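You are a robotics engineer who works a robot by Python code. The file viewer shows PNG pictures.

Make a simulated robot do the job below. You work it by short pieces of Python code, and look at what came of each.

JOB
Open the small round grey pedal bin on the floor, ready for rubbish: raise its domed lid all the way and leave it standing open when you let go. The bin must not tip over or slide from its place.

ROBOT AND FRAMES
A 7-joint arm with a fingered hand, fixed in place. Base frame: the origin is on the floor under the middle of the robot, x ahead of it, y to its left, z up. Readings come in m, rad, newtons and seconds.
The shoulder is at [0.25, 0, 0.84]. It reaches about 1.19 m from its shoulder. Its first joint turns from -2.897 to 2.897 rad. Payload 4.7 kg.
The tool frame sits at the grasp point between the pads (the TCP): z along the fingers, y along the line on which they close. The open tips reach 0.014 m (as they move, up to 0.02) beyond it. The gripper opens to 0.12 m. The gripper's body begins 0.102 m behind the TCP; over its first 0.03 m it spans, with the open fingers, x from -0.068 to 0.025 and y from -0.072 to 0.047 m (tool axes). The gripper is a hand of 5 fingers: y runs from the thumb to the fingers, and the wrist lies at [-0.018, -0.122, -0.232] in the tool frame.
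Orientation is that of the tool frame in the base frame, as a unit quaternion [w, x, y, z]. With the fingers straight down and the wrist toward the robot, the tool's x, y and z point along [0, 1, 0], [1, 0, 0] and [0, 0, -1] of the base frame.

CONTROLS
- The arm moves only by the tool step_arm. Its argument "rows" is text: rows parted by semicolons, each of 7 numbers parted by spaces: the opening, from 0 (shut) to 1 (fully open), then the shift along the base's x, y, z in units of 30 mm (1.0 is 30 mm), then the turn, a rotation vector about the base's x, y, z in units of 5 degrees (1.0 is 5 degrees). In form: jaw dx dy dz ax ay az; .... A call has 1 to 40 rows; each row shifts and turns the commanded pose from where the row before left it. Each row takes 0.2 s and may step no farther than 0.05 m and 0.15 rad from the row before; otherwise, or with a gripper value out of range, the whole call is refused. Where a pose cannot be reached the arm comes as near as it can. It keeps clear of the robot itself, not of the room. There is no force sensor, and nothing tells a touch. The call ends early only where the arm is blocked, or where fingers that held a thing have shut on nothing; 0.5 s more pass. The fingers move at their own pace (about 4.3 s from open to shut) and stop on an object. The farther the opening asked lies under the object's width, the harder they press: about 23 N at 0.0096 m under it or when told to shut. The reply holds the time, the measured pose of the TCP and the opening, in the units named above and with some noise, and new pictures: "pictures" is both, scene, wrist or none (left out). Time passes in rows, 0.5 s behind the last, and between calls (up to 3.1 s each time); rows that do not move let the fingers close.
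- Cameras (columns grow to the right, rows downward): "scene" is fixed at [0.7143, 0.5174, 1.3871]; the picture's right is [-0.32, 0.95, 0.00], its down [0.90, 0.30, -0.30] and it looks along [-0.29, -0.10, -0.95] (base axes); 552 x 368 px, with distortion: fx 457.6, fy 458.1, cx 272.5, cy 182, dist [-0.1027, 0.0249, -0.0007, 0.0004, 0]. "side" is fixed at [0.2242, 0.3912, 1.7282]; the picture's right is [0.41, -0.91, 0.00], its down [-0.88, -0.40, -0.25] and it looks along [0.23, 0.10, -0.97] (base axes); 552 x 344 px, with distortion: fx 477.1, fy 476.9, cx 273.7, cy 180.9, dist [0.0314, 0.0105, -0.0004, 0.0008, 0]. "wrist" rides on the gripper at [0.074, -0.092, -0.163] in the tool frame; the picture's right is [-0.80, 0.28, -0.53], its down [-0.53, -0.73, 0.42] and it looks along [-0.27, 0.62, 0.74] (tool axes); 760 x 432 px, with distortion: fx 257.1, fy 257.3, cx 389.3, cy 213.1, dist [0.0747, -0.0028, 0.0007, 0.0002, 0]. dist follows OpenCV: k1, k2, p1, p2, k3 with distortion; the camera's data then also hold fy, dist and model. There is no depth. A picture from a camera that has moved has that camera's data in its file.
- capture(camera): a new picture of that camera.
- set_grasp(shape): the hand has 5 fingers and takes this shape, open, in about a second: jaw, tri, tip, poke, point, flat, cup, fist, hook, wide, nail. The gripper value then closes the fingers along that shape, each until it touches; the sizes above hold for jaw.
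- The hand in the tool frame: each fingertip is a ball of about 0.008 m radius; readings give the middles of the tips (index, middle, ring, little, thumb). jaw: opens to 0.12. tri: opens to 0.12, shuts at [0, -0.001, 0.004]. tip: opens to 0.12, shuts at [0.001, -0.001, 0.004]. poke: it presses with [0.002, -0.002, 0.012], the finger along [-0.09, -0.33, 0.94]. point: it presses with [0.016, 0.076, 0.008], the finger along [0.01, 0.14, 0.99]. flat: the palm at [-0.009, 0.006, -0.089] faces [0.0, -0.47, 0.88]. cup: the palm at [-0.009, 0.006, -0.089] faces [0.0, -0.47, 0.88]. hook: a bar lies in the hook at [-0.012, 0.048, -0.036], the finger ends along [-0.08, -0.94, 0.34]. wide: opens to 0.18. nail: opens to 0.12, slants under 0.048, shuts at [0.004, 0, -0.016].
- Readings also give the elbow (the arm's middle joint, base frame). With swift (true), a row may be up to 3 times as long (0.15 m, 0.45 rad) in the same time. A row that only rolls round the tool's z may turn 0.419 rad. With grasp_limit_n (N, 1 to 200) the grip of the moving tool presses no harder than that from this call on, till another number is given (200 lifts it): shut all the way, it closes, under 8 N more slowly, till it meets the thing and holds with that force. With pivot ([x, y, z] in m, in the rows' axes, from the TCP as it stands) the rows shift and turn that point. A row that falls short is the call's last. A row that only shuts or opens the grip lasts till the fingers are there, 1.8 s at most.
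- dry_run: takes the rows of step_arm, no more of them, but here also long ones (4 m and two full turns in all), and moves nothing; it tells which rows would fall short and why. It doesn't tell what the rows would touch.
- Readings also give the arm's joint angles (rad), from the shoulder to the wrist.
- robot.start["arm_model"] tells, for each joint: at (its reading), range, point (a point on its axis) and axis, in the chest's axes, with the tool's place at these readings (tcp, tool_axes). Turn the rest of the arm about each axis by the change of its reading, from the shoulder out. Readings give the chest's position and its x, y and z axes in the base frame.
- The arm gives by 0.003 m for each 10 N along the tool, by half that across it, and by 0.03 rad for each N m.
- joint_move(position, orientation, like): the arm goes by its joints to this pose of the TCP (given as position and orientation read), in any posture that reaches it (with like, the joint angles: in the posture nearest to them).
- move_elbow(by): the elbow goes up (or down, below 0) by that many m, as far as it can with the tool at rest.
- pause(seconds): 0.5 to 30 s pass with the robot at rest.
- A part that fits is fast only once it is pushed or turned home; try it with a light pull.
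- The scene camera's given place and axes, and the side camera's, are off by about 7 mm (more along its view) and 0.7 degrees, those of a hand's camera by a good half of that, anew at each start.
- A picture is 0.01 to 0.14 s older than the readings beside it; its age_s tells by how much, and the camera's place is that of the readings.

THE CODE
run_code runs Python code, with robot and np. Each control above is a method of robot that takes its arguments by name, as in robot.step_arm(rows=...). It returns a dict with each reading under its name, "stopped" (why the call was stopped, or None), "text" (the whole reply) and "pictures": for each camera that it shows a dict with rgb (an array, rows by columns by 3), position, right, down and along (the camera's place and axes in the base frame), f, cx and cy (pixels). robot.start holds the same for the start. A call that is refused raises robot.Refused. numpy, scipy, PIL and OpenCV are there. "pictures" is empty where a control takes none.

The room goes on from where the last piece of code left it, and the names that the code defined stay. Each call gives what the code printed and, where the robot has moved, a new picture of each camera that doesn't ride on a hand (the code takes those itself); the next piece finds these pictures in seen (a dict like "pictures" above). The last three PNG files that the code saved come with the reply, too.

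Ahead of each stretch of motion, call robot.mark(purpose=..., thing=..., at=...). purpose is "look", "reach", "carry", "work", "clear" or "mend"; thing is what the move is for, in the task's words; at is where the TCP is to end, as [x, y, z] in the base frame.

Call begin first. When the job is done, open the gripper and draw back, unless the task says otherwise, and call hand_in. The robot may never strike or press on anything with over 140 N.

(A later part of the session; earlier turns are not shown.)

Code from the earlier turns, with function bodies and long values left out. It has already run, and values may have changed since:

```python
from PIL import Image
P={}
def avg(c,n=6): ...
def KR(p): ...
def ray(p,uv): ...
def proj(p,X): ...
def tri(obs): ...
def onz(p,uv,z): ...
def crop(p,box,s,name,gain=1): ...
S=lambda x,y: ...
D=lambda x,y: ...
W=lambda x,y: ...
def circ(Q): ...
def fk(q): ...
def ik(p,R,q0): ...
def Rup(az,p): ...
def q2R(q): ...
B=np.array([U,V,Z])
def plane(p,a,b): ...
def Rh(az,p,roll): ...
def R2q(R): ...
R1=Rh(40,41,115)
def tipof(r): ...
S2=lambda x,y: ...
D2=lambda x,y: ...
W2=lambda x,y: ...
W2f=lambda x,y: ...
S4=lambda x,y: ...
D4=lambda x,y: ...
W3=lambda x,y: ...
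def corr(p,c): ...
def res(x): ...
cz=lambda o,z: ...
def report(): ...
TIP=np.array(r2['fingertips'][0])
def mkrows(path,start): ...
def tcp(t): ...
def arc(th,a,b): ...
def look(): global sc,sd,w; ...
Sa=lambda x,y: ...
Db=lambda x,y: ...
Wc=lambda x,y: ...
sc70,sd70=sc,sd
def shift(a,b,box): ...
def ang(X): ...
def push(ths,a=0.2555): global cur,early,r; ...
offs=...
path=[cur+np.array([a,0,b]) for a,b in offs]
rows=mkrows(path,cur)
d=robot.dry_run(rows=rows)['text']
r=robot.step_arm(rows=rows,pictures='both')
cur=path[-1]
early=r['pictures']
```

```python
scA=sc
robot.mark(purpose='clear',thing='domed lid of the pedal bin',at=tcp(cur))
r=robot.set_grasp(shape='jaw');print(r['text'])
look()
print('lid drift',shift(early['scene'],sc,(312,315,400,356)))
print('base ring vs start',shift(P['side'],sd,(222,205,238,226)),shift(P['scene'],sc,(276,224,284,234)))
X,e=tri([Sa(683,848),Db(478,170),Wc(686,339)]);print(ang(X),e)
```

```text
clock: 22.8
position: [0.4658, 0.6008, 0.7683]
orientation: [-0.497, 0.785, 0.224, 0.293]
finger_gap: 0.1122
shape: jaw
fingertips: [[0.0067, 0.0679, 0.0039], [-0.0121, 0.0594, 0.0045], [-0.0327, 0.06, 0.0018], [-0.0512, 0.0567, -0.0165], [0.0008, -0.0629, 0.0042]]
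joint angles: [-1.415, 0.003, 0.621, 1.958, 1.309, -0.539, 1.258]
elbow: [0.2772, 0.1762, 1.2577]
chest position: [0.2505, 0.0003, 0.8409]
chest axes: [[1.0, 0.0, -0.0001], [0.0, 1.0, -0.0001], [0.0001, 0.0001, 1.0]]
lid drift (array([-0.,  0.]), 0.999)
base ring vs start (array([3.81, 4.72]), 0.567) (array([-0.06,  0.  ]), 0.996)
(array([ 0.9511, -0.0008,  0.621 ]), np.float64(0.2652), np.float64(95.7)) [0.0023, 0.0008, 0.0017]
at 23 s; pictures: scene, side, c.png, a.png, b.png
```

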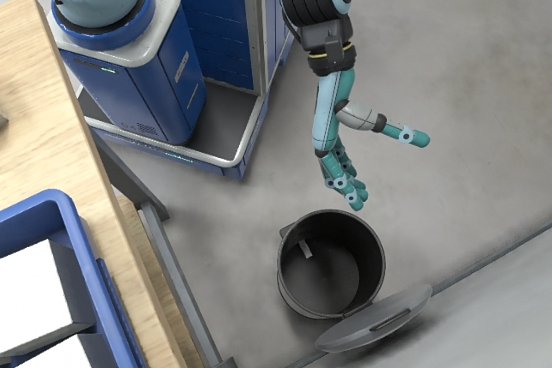

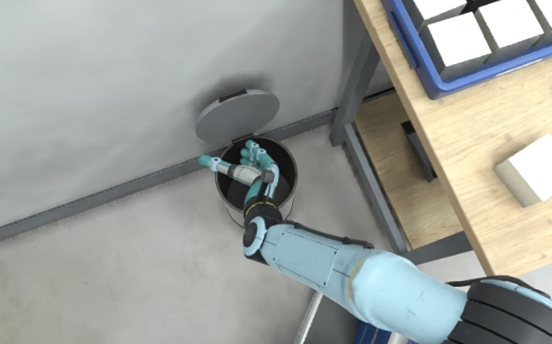

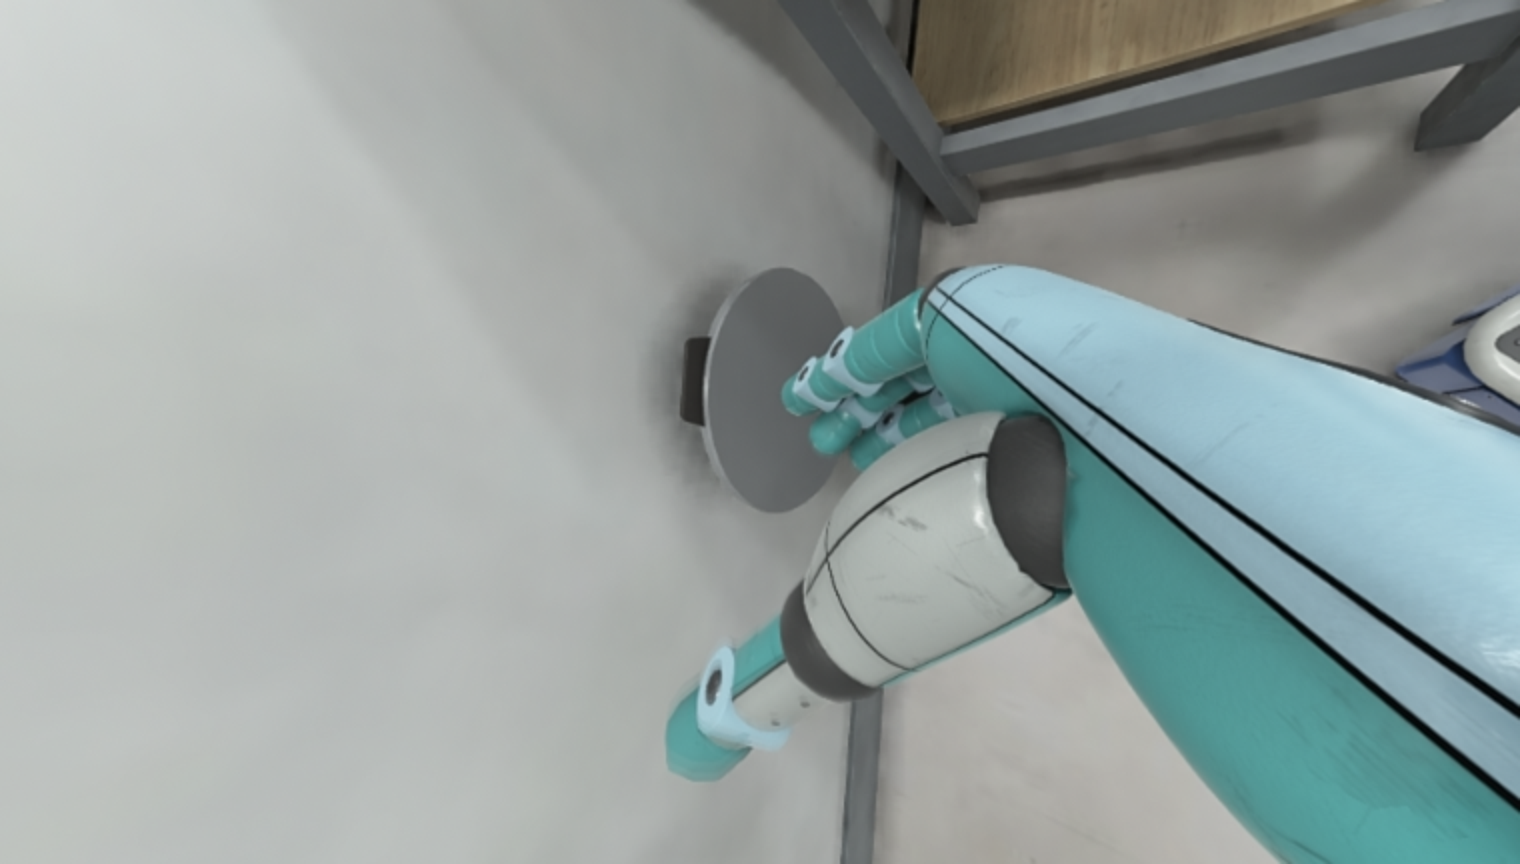

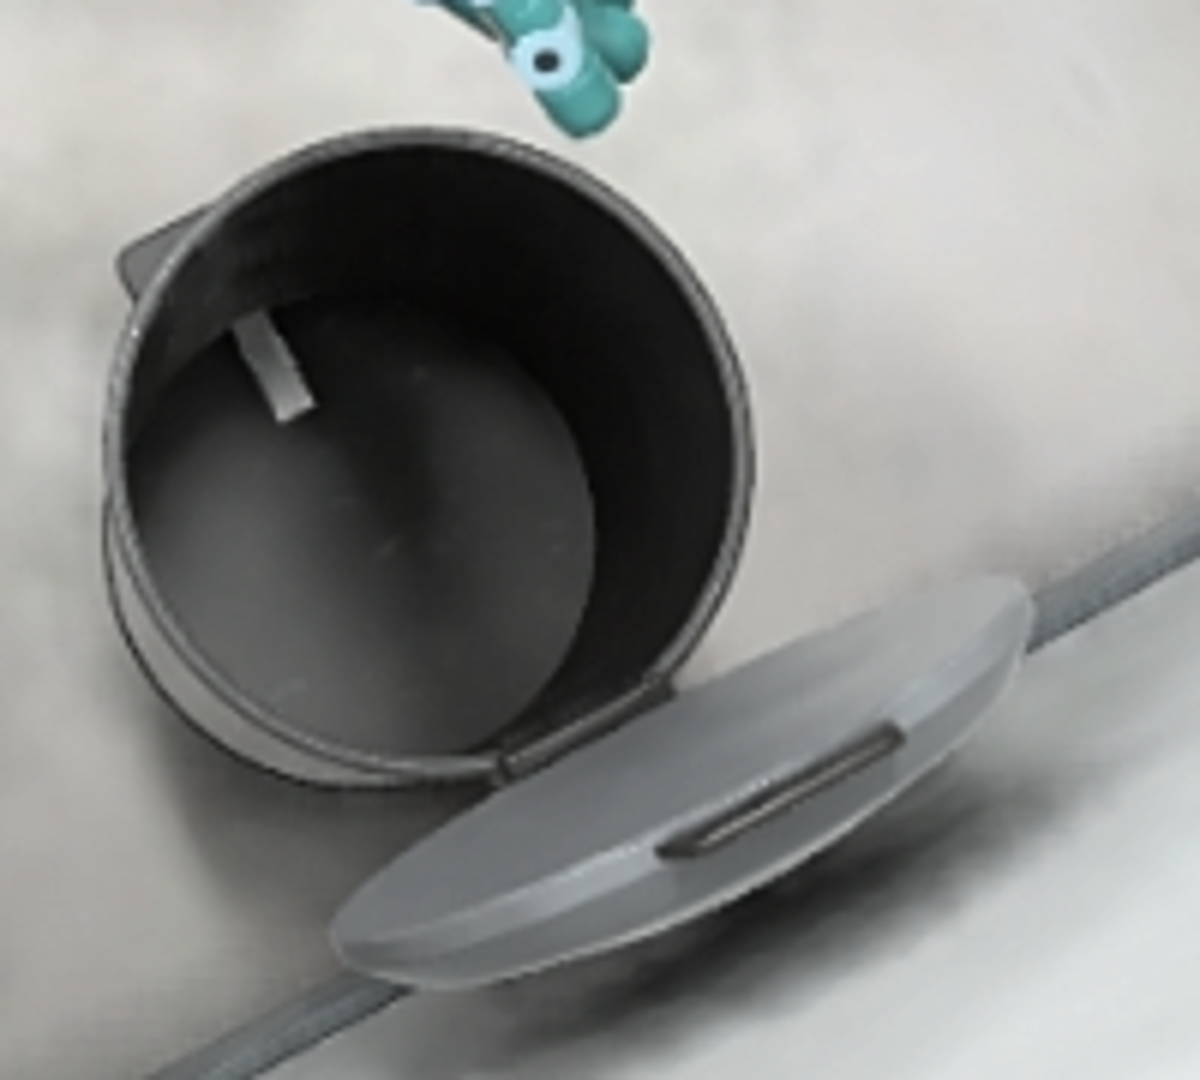

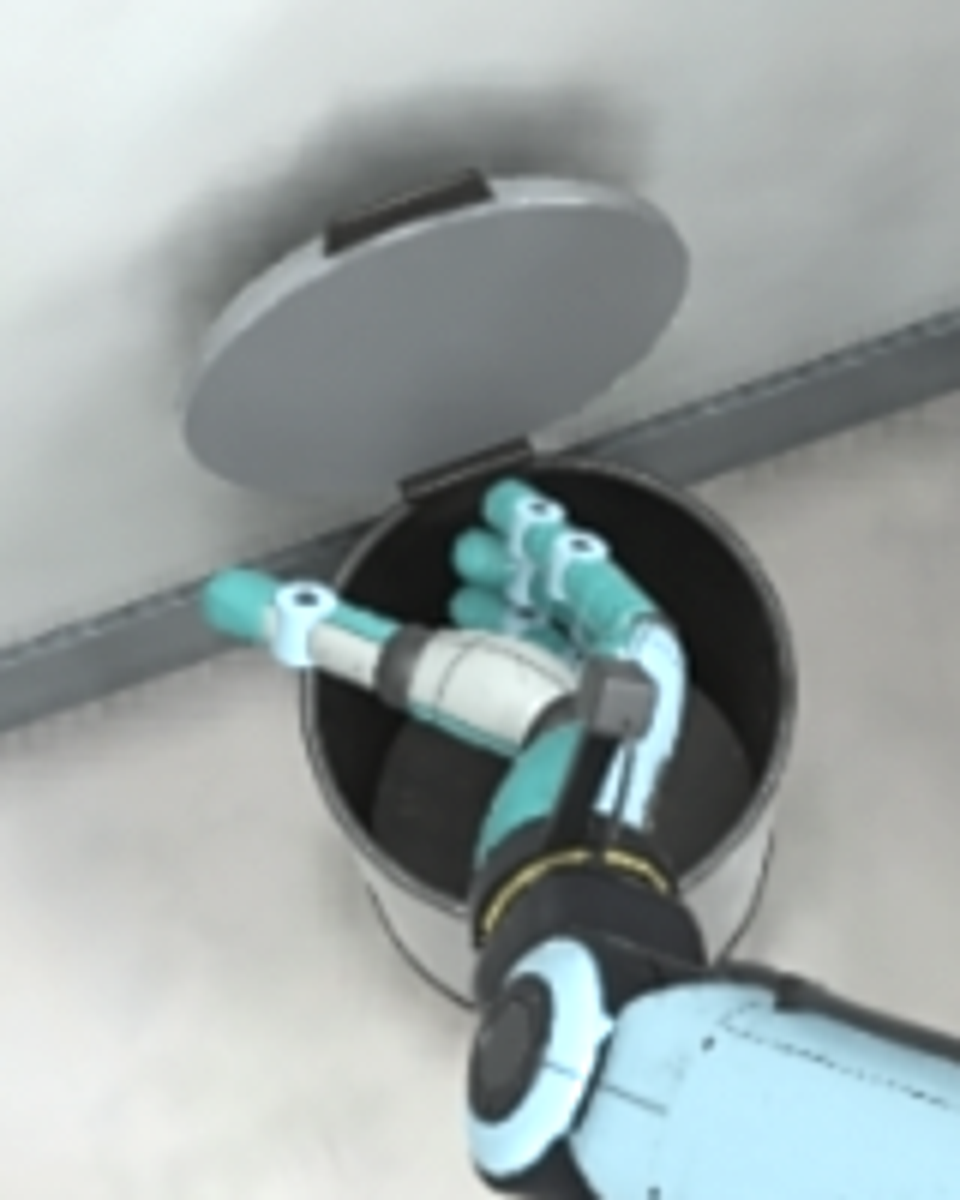

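```python
print(shift(P['side'],sd,(229,217,241,229)),shift(P['side'],sd,(287,208,296,219)))
a=np.hstack([P['side']['rgb'][180:250,210:305],sd['rgb'][180:250,210:305],((P['side']['rgb'][180:250,210:305].astype(int)+sd['rgb'][180:250,210:305])//2).astype(np.uint8)])
Image.fromarray(a).resize((a.shape[1]*5,a.shape[0]*5),Image.BICUBIC).save('c.png')
```

```text
(array([0.12, 0.12]), 0.994) (array([ 0.8 , -1.11]), 0.932)
at 23 s; pictures: c.png
```

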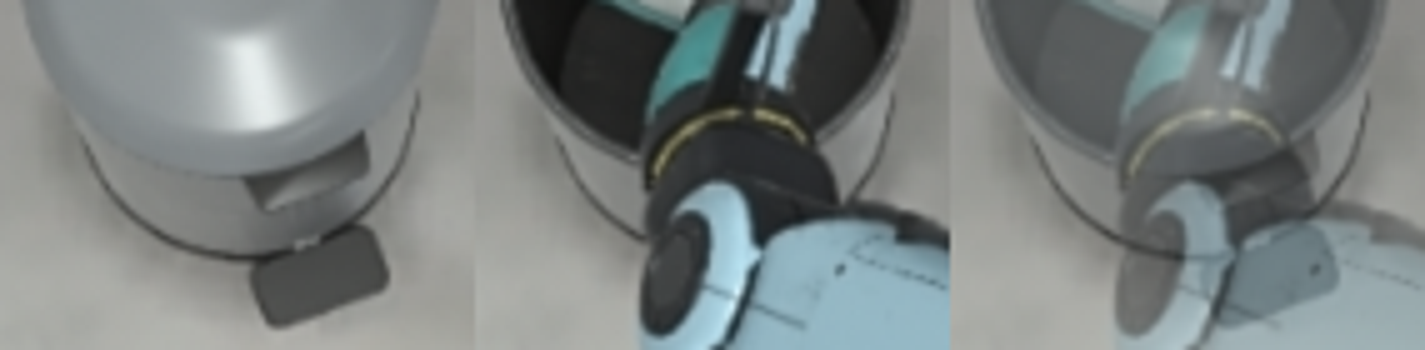

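Request:
hand_in()

```text
Handed in.
```

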